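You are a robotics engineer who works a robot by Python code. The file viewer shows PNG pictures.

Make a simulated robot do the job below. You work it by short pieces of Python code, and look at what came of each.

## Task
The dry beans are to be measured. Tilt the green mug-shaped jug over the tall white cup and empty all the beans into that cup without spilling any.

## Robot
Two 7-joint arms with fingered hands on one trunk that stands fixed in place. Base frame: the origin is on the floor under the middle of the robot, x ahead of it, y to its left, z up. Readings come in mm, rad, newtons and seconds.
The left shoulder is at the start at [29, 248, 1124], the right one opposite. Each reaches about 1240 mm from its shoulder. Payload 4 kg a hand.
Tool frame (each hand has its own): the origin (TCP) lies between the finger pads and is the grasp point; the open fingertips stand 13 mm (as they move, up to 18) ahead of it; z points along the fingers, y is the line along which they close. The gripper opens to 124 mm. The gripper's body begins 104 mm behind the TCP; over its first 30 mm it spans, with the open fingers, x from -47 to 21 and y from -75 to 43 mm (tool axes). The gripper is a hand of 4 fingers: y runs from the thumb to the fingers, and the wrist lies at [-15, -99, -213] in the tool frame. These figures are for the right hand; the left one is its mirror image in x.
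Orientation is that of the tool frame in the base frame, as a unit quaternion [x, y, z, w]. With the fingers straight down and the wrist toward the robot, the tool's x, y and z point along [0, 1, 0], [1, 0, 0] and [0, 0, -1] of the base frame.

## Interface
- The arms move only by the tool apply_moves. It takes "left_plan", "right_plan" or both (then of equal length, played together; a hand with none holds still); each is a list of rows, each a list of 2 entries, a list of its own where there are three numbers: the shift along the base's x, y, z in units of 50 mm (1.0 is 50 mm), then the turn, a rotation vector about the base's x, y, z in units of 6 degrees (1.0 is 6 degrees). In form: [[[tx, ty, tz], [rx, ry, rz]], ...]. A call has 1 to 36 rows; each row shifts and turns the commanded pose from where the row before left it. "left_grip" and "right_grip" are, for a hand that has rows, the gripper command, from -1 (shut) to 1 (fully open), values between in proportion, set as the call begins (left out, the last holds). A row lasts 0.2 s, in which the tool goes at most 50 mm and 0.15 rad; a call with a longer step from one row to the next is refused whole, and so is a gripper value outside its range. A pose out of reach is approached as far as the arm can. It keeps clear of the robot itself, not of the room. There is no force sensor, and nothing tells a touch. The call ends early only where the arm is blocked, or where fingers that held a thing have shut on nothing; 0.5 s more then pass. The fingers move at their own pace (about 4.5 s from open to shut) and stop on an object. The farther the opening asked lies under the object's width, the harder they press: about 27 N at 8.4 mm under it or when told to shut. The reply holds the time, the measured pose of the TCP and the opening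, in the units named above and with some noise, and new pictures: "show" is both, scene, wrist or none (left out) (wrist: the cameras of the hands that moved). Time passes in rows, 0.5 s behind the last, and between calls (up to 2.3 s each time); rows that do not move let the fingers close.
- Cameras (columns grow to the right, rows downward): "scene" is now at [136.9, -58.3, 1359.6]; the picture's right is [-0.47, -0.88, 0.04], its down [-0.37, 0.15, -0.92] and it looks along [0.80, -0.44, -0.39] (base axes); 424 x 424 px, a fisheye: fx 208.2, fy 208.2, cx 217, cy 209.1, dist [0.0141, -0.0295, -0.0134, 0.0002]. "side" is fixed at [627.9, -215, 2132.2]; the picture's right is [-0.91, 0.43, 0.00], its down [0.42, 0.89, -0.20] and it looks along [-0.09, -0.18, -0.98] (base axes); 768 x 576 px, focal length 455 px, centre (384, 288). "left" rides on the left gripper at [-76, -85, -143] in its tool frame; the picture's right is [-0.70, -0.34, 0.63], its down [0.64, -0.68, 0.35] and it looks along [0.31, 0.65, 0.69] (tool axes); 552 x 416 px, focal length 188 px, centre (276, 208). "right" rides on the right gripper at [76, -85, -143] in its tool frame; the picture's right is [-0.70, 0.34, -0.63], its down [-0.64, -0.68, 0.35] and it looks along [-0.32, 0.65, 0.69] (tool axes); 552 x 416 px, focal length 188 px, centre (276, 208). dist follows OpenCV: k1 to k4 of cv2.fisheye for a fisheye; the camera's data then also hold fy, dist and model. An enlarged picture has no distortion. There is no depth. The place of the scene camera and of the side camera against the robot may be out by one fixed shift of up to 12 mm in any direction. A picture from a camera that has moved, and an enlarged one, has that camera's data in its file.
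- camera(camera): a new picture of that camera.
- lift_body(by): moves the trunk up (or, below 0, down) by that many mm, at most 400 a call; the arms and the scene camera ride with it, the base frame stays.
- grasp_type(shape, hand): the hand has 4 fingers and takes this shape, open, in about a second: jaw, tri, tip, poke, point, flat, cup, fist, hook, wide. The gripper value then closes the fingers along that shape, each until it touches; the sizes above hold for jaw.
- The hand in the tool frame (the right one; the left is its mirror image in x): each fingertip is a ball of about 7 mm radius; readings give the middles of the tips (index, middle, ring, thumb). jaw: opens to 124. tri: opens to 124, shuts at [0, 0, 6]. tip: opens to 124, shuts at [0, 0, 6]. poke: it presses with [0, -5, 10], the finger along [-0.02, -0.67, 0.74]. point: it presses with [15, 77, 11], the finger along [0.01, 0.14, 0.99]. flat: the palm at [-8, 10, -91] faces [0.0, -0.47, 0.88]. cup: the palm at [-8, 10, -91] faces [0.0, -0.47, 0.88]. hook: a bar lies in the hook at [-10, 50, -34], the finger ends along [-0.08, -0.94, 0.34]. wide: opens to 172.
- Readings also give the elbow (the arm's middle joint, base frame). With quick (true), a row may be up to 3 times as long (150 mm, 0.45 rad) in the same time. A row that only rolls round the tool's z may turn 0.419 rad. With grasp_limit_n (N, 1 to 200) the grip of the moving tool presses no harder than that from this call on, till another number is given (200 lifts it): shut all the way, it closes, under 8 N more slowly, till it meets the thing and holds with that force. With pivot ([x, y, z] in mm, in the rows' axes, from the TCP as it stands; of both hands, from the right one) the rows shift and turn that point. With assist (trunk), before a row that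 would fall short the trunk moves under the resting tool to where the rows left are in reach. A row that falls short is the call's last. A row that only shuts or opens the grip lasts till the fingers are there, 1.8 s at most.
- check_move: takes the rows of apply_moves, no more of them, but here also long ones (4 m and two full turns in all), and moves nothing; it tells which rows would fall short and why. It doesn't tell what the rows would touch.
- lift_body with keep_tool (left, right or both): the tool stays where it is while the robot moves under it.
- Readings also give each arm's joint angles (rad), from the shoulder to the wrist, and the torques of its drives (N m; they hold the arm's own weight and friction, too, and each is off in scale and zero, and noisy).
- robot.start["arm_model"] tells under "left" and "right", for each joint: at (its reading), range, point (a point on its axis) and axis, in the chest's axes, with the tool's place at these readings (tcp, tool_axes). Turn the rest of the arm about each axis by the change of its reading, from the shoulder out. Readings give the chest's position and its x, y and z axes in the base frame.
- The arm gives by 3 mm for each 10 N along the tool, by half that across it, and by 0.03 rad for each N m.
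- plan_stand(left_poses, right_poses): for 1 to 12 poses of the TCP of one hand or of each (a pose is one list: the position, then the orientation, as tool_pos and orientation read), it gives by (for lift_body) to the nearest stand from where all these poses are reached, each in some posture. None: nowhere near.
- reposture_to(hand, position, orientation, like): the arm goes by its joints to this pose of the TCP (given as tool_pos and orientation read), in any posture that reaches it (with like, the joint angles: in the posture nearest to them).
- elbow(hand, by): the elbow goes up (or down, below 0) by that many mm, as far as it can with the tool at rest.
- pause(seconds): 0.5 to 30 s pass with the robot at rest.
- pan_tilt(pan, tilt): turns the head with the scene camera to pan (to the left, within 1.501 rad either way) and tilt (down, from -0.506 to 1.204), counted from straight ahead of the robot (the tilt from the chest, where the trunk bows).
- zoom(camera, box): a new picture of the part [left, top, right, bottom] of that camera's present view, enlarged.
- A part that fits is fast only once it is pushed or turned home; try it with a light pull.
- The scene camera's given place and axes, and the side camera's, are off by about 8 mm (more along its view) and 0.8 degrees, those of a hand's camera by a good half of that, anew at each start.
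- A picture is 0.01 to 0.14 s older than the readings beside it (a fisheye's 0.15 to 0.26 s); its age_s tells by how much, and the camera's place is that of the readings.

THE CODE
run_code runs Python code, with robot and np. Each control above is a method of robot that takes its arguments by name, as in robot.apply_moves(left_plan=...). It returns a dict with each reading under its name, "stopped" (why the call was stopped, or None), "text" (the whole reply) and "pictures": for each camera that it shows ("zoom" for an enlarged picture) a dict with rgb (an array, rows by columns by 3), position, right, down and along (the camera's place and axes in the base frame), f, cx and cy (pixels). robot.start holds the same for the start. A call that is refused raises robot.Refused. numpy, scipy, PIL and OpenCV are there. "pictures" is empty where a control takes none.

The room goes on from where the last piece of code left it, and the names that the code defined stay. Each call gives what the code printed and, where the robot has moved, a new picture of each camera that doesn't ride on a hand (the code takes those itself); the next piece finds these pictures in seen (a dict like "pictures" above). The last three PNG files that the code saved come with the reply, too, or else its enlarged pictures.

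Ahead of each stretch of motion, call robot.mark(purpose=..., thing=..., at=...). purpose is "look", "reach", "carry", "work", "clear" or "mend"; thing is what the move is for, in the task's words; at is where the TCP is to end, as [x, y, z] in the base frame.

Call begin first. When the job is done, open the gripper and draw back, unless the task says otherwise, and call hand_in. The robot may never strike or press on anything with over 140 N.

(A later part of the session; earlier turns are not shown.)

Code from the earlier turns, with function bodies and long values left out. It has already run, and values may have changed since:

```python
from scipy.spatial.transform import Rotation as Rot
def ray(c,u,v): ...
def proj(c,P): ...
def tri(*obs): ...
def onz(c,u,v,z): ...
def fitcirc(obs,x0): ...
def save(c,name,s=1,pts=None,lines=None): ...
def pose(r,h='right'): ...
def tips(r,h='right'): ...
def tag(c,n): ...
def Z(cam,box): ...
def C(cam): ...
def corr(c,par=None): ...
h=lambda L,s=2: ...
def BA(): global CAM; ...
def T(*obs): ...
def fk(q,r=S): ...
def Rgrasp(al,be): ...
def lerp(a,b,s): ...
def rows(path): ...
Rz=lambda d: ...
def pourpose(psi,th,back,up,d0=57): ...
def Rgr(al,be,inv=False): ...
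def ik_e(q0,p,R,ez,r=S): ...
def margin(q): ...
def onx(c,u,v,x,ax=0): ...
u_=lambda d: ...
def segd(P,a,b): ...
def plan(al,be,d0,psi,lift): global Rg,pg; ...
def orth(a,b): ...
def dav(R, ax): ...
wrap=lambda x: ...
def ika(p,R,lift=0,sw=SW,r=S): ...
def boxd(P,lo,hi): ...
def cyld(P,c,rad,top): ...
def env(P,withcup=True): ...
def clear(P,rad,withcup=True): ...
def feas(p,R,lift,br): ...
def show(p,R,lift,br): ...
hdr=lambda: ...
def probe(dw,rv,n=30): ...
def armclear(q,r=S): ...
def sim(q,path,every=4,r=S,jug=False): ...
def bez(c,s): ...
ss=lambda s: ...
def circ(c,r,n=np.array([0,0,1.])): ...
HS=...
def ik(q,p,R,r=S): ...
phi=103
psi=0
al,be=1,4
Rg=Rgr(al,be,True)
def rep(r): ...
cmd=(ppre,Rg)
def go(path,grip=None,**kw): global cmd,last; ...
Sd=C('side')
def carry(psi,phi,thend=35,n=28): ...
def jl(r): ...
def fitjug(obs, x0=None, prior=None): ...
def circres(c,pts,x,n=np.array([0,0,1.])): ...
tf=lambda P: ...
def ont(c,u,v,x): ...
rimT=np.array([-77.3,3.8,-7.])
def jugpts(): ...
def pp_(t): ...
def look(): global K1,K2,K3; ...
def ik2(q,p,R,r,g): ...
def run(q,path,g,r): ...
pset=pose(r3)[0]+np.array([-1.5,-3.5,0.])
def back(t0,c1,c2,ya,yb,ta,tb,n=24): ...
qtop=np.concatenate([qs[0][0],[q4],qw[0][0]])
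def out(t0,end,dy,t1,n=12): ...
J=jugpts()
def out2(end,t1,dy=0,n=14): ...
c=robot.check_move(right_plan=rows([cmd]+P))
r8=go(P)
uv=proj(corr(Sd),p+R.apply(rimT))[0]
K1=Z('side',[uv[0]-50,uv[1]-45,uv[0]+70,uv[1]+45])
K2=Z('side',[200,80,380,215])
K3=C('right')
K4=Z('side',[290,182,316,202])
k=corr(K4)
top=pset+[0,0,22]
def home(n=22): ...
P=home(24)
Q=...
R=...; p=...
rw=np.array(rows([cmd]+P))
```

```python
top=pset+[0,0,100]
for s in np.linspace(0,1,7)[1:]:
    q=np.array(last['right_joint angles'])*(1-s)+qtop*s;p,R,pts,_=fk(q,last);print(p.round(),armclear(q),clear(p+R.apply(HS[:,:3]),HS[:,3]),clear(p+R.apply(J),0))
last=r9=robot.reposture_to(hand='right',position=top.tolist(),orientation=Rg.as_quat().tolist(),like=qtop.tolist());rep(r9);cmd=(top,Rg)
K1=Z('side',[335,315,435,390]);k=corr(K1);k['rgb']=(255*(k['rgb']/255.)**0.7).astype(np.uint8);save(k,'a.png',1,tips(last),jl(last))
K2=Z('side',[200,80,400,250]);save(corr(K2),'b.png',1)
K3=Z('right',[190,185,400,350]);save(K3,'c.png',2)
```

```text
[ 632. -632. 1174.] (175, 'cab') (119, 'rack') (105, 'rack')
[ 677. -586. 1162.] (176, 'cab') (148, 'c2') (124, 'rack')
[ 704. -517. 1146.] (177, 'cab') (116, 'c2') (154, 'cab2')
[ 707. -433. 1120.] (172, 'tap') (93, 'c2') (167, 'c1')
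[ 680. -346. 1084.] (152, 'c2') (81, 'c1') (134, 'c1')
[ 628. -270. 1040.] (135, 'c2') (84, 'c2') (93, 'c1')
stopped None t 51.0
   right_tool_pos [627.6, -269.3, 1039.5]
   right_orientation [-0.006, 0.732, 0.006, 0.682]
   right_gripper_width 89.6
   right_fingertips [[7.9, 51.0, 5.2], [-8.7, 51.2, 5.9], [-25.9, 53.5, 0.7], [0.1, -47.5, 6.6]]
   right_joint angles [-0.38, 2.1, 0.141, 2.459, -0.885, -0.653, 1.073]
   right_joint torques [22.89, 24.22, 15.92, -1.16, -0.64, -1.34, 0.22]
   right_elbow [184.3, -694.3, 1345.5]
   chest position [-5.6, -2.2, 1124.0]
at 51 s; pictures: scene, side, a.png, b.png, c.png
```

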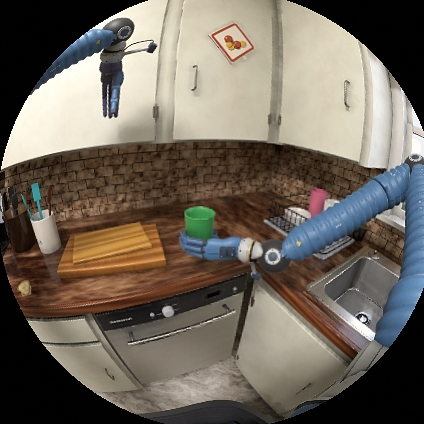

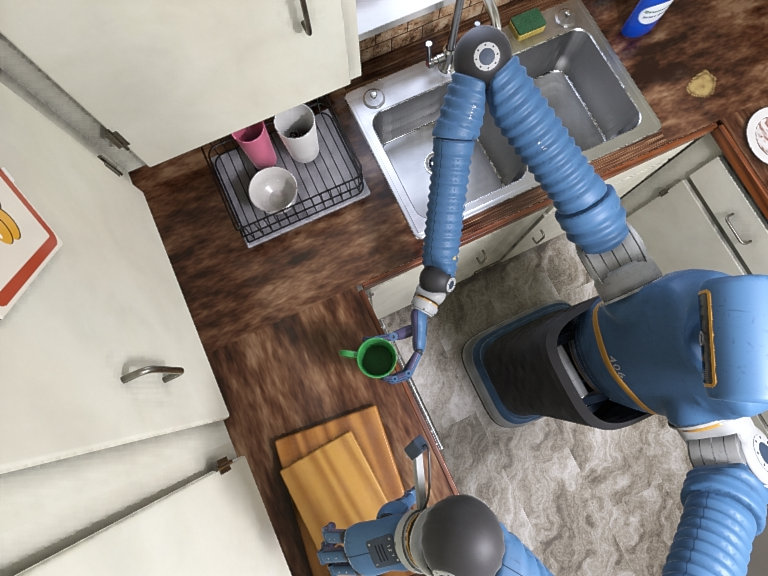

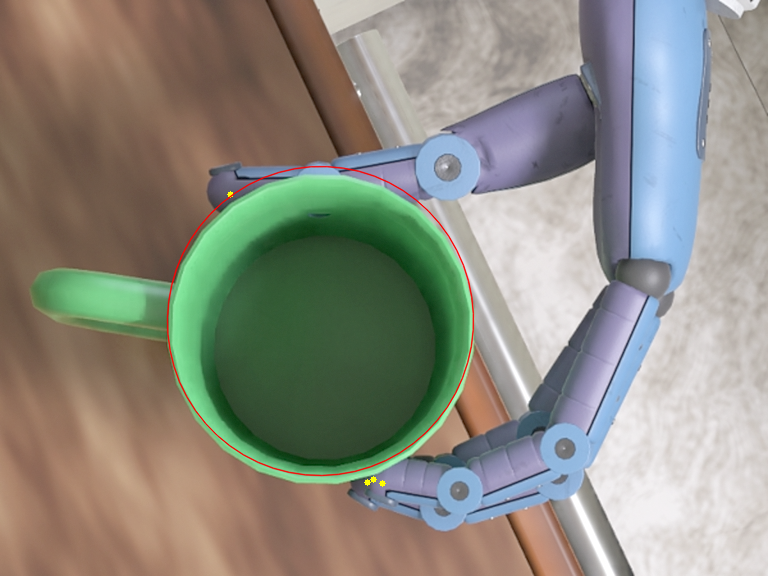

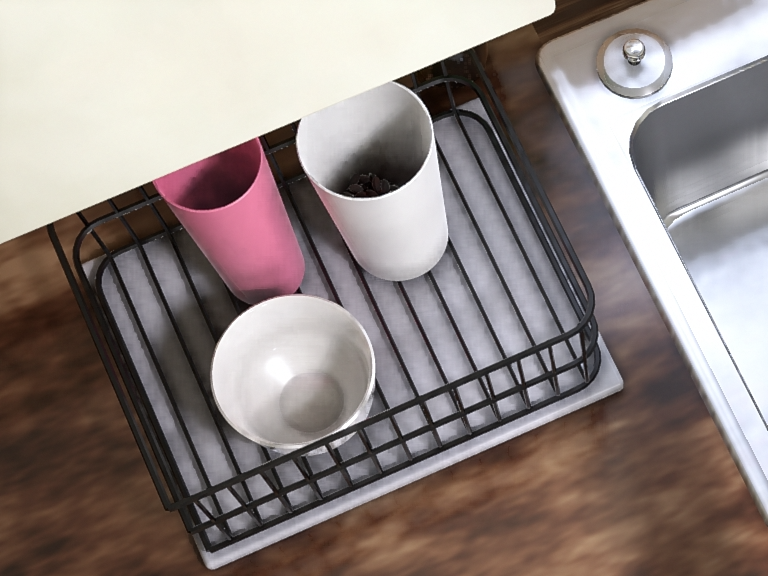

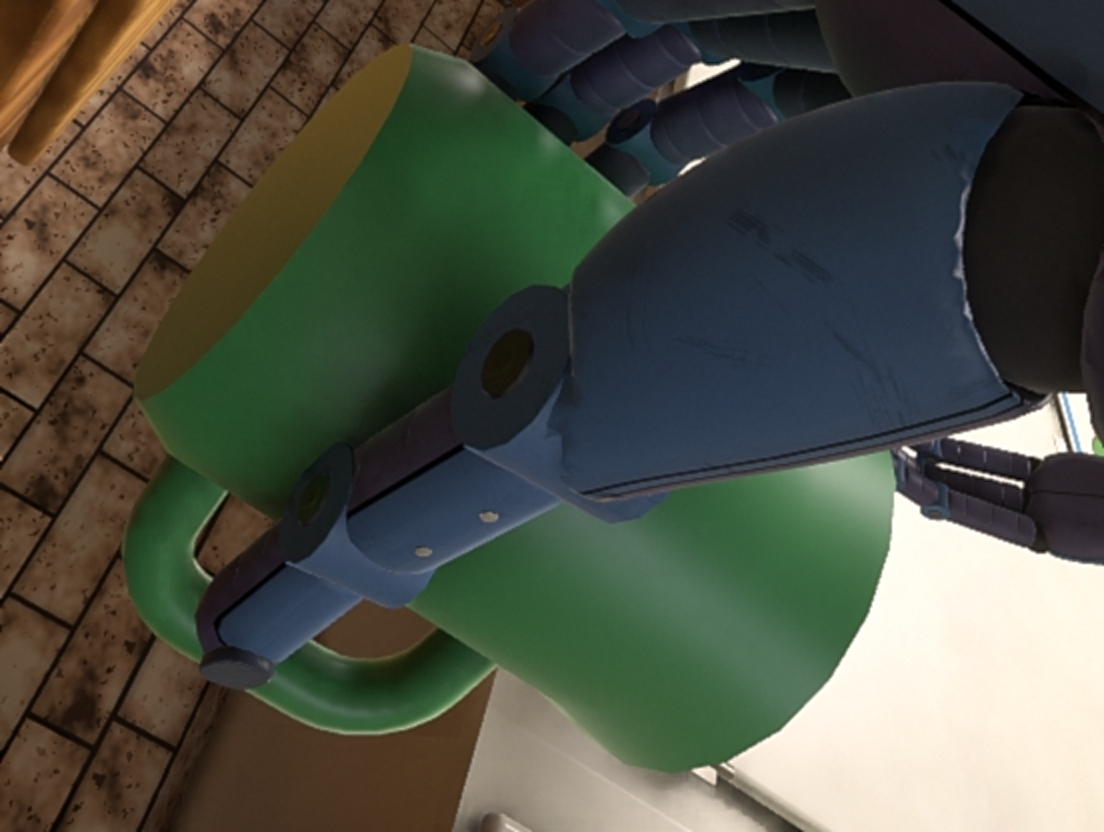

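```python
pdown=pset+[1,0,0.2]
D=[(top+(pdown-top)*s,Rg) for s in (.1,.3,.52,.72,.86,.94,.98,1)]
Up=[(pdown+np.array([-8,0,170])*ss(s),Rg) for s in np.linspace(0,1,9)[1:]]
Q=run(last['right_joint angles'],D+Up,1.0,last);print([armclear(q) for q in Q],min(margin(q).min() for q in Q))
c=robot.check_move(right_plan=rows([cmd]+D+Up));assert 'every row' in c['text'],c['text']
r10=go(D)
if r10['stopped'] is None:
    robot.mark(purpose='clear',thing='green mug-shaped jug',at=Up[-1][0].round().tolist())
    r11=go([cmd],grip=1)
K1=Z('side',[335,315,435,390]);save(corr(K1),'a.png',1,tips(last),[circ([625.2,-266,1019],44.4)])
K3=Z('scene',[165,220,245,300]);save(corr(K3),'b.png',2,tips(last),[circ([625.2,-266,1019],44.4)])
```

```text
[(122, 'c2'), (104, 'c2'), (85, 'c2'), (67, 'c2'), (55, 'c2'), (49, 'c2'), (45, 'c2'), (44, 'c2'), (50, 'c2'), (66, 'c2'), (90, 'c2'), (118, 'c2'), (117, 'tap'), (119, 'tap'), (121, 'tap'), (122, 'tap')] 0.043987260960580254
stopped None t 52.9
   right_tool_pos [627.7, -269.8, 941.6]
   right_orientation [-0.006, 0.731, 0.006, 0.682]
   right_gripper_width 89.6
   right_fingertips [[7.9, 51.0, 5.2], [-8.7, 51.2, 5.9], [-25.9, 53.5, 0.7], [0.1, -47.5, 6.6]]
   right_joint angles [-0.7, 2.093, 0.222, 2.405, -1.03, -0.794, 1.037]
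   right_joint torques [22.94, 19.97, 13.63, 1.75, -0.26, -0.79, 0.26]
   right_elbow [245.1, -696.3, 1287.9]
   chest position [-5.1, -3.5, 1127.1]
   err [-0.8 -0.3  1.3] [ 0.03 -0.03 -0.03]
stopped None t 54.7
   right_tool_pos [628.5, -270.1, 940.4]
   right_orientation [-0.006, 0.731, 0.006, 0.682]
   right_gripper_width 117.0
   right_fingertips [[7.9, 69.3, 5.2], [-9.6, 68.7, 4.9], [-26.3, 69.8, 0.0], [-0.2, -68.6, 1.1]]
   right_joint angles [-0.703, 2.093, 0.223, 2.403, -1.031, -0.794, 1.037]
   right_joint torques [25.23, 19.5, 13.77, 2.67, -0.41, -1.11, 0.11]
   right_elbow [245.9, -694.8, 1285.8]
   chest position [-5.0, -3.6, 1127.0]
   err [ 0.  -0.6  0.1] [ 0.03 -0.03 -0.03]
at 56 s; pictures: scene, side, a.png, b.png
```

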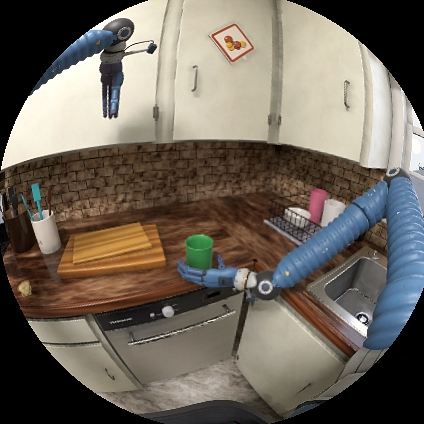

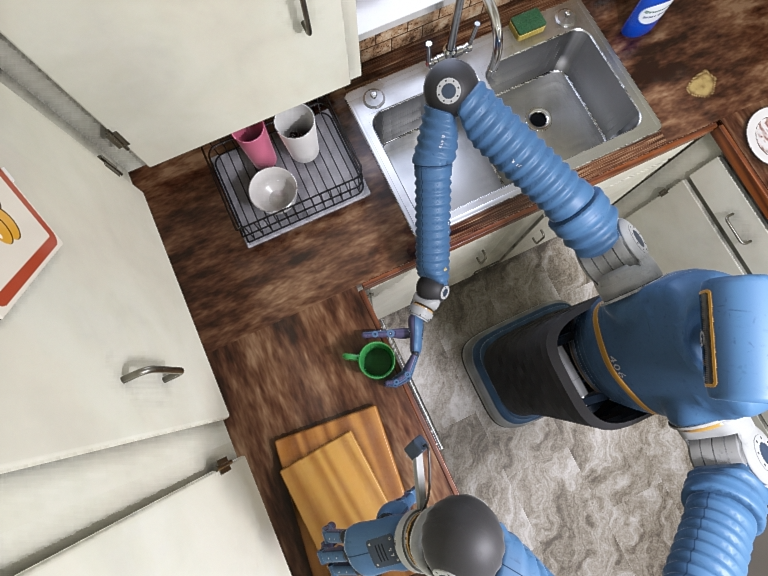

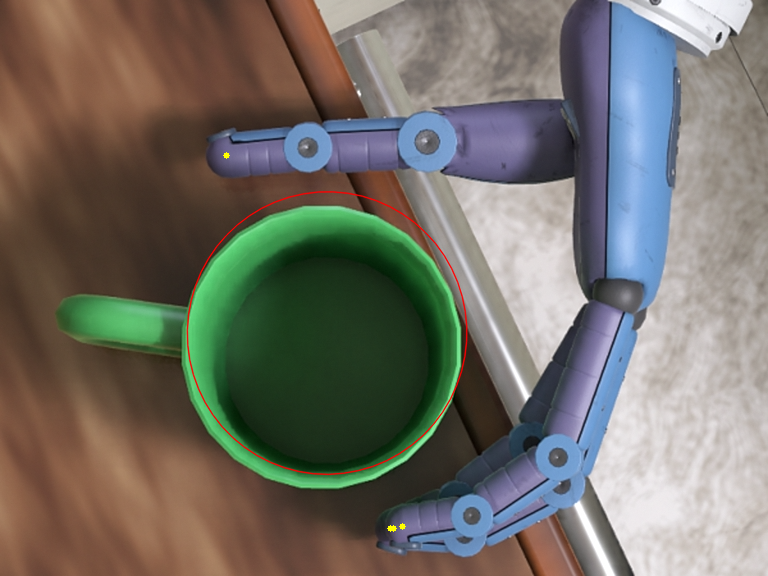

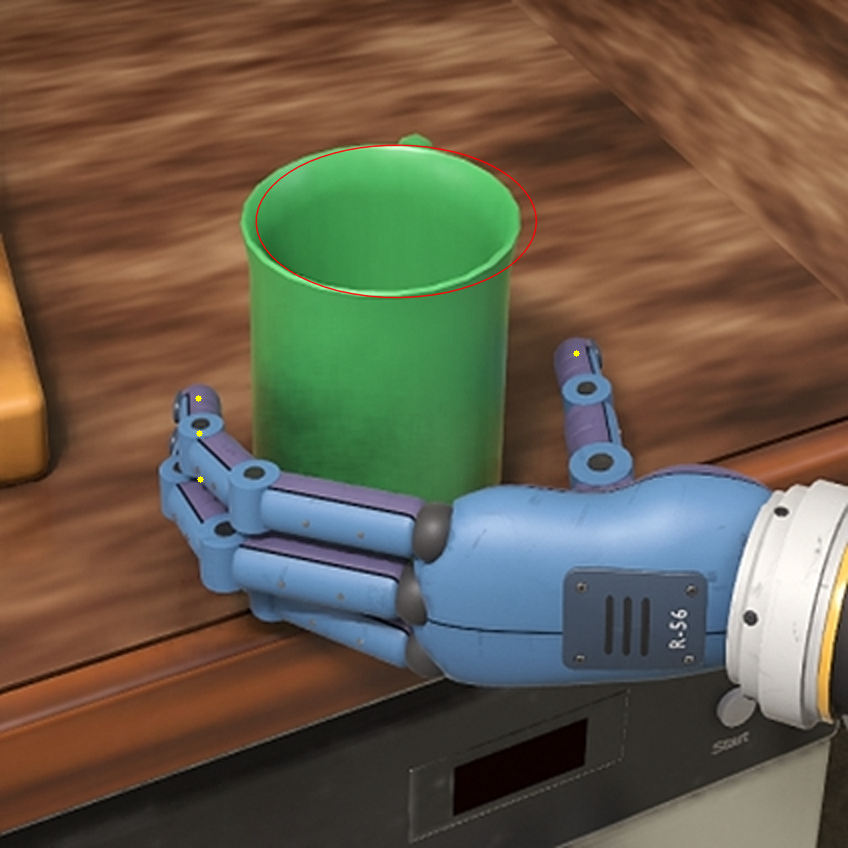

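```python
Up=[(pdown+np.array([-6,0,200])*ss(s),Rg) for s in np.linspace(0,1,9)[1:]]
Q=run(last['right_joint angles'],Up,1.0,last);print(min(armclear(q) for q in Q),armclear(Q[-1]))
c=robot.check_move(right_plan=rows([cmd]+Up));assert 'every row' in c['text'],c['text']
robot.mark(purpose='clear',thing='green mug-shaped jug',at=Up[-1][0].round().tolist())
r12=go(Up)
K1=Z('side',[320,270,520,420]);save(corr(K1),'a.png',1,None,[circ([625.2,-266,1019],44.4)])
K2=Z('side',[150,70,450,295]);save(corr(K2),'b.png',1)
K3=Z('scene',[255,160,385,280]);save(corr(K3),'c.png',2)
```

```text
(48, 'c2') (127, 'tap')
stopped None t 60.1
   right_tool_pos [623.1, -270.0, 1140.5]
   right_orientation [-0.006, 0.732, 0.006, 0.682]
   right_gripper_width 117.0
   right_fingertips [[7.9, 69.3, 5.2], [-9.6, 68.7, 4.9], [-26.3, 69.8, 0.0], [-0.2, -68.6, 1.1]]
   right_joint angles [-0.099, 2.136, 0.103, 2.468, -0.754, -0.501, 1.145]
   right_joint torques [17.58, 26.15, 14.6, -4.29, -0.17, -1.32, 0.03]
   right_elbow [116.9, -684.6, 1393.0]
   chest position [-6.2, -4.0, 1125.4]
   err [ 0.6 -0.5  0.2] [ 0.03  0.05 -0.03]
at 62 s; pictures: scene, side, a.png, b.png, c.png
```

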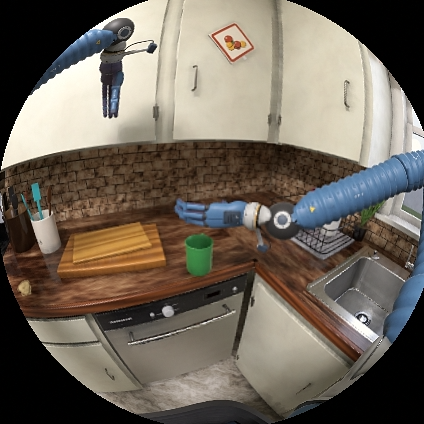

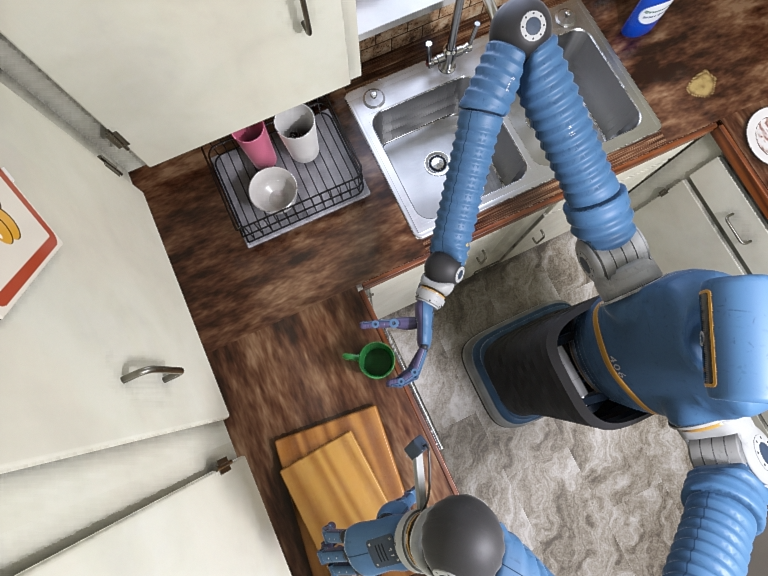

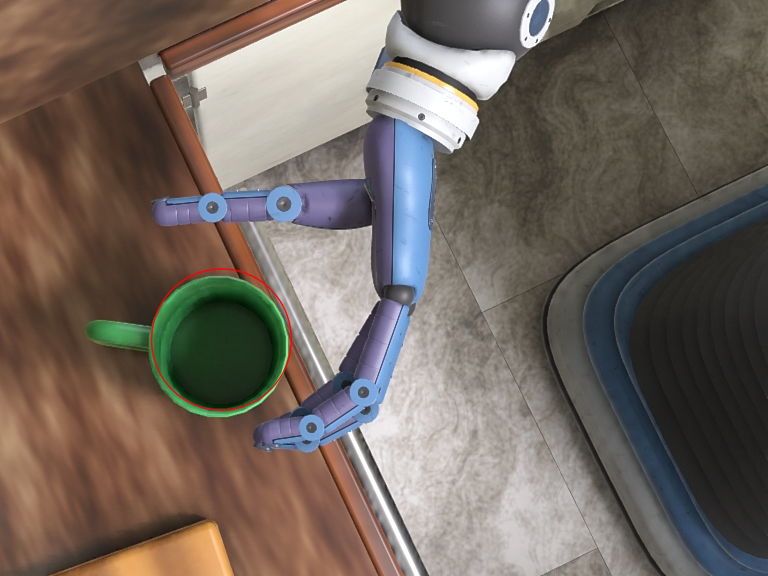

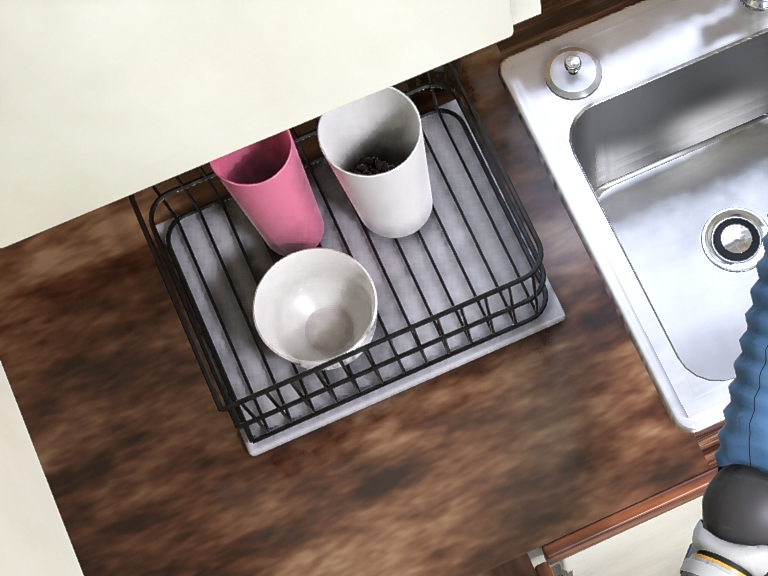

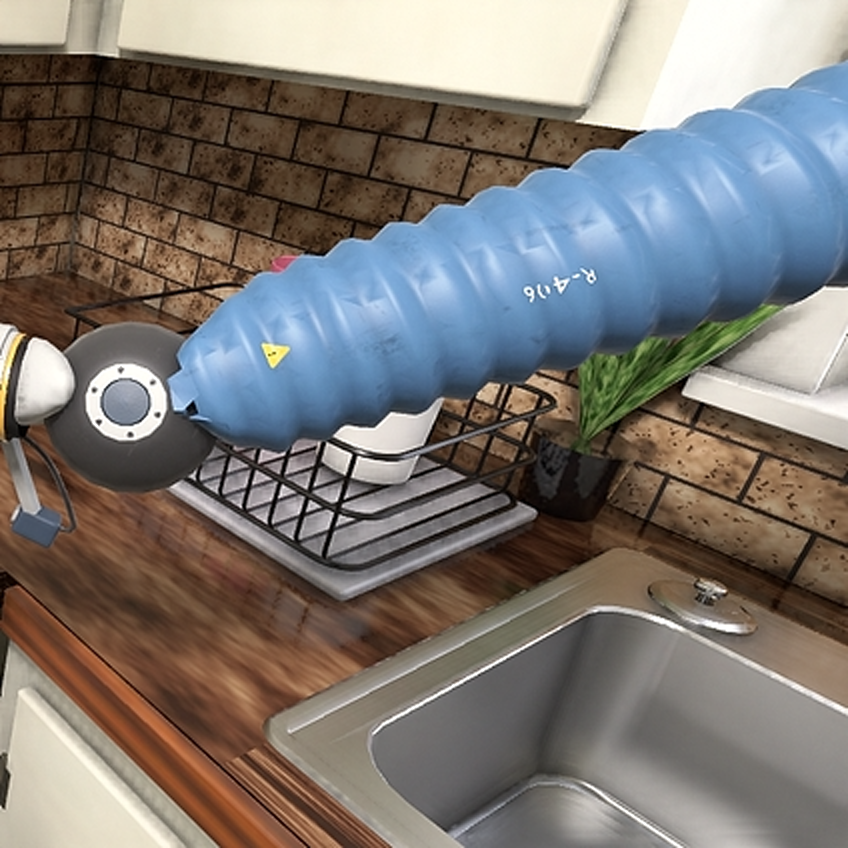

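Request:
hand_in()

```text
Handed in.
```

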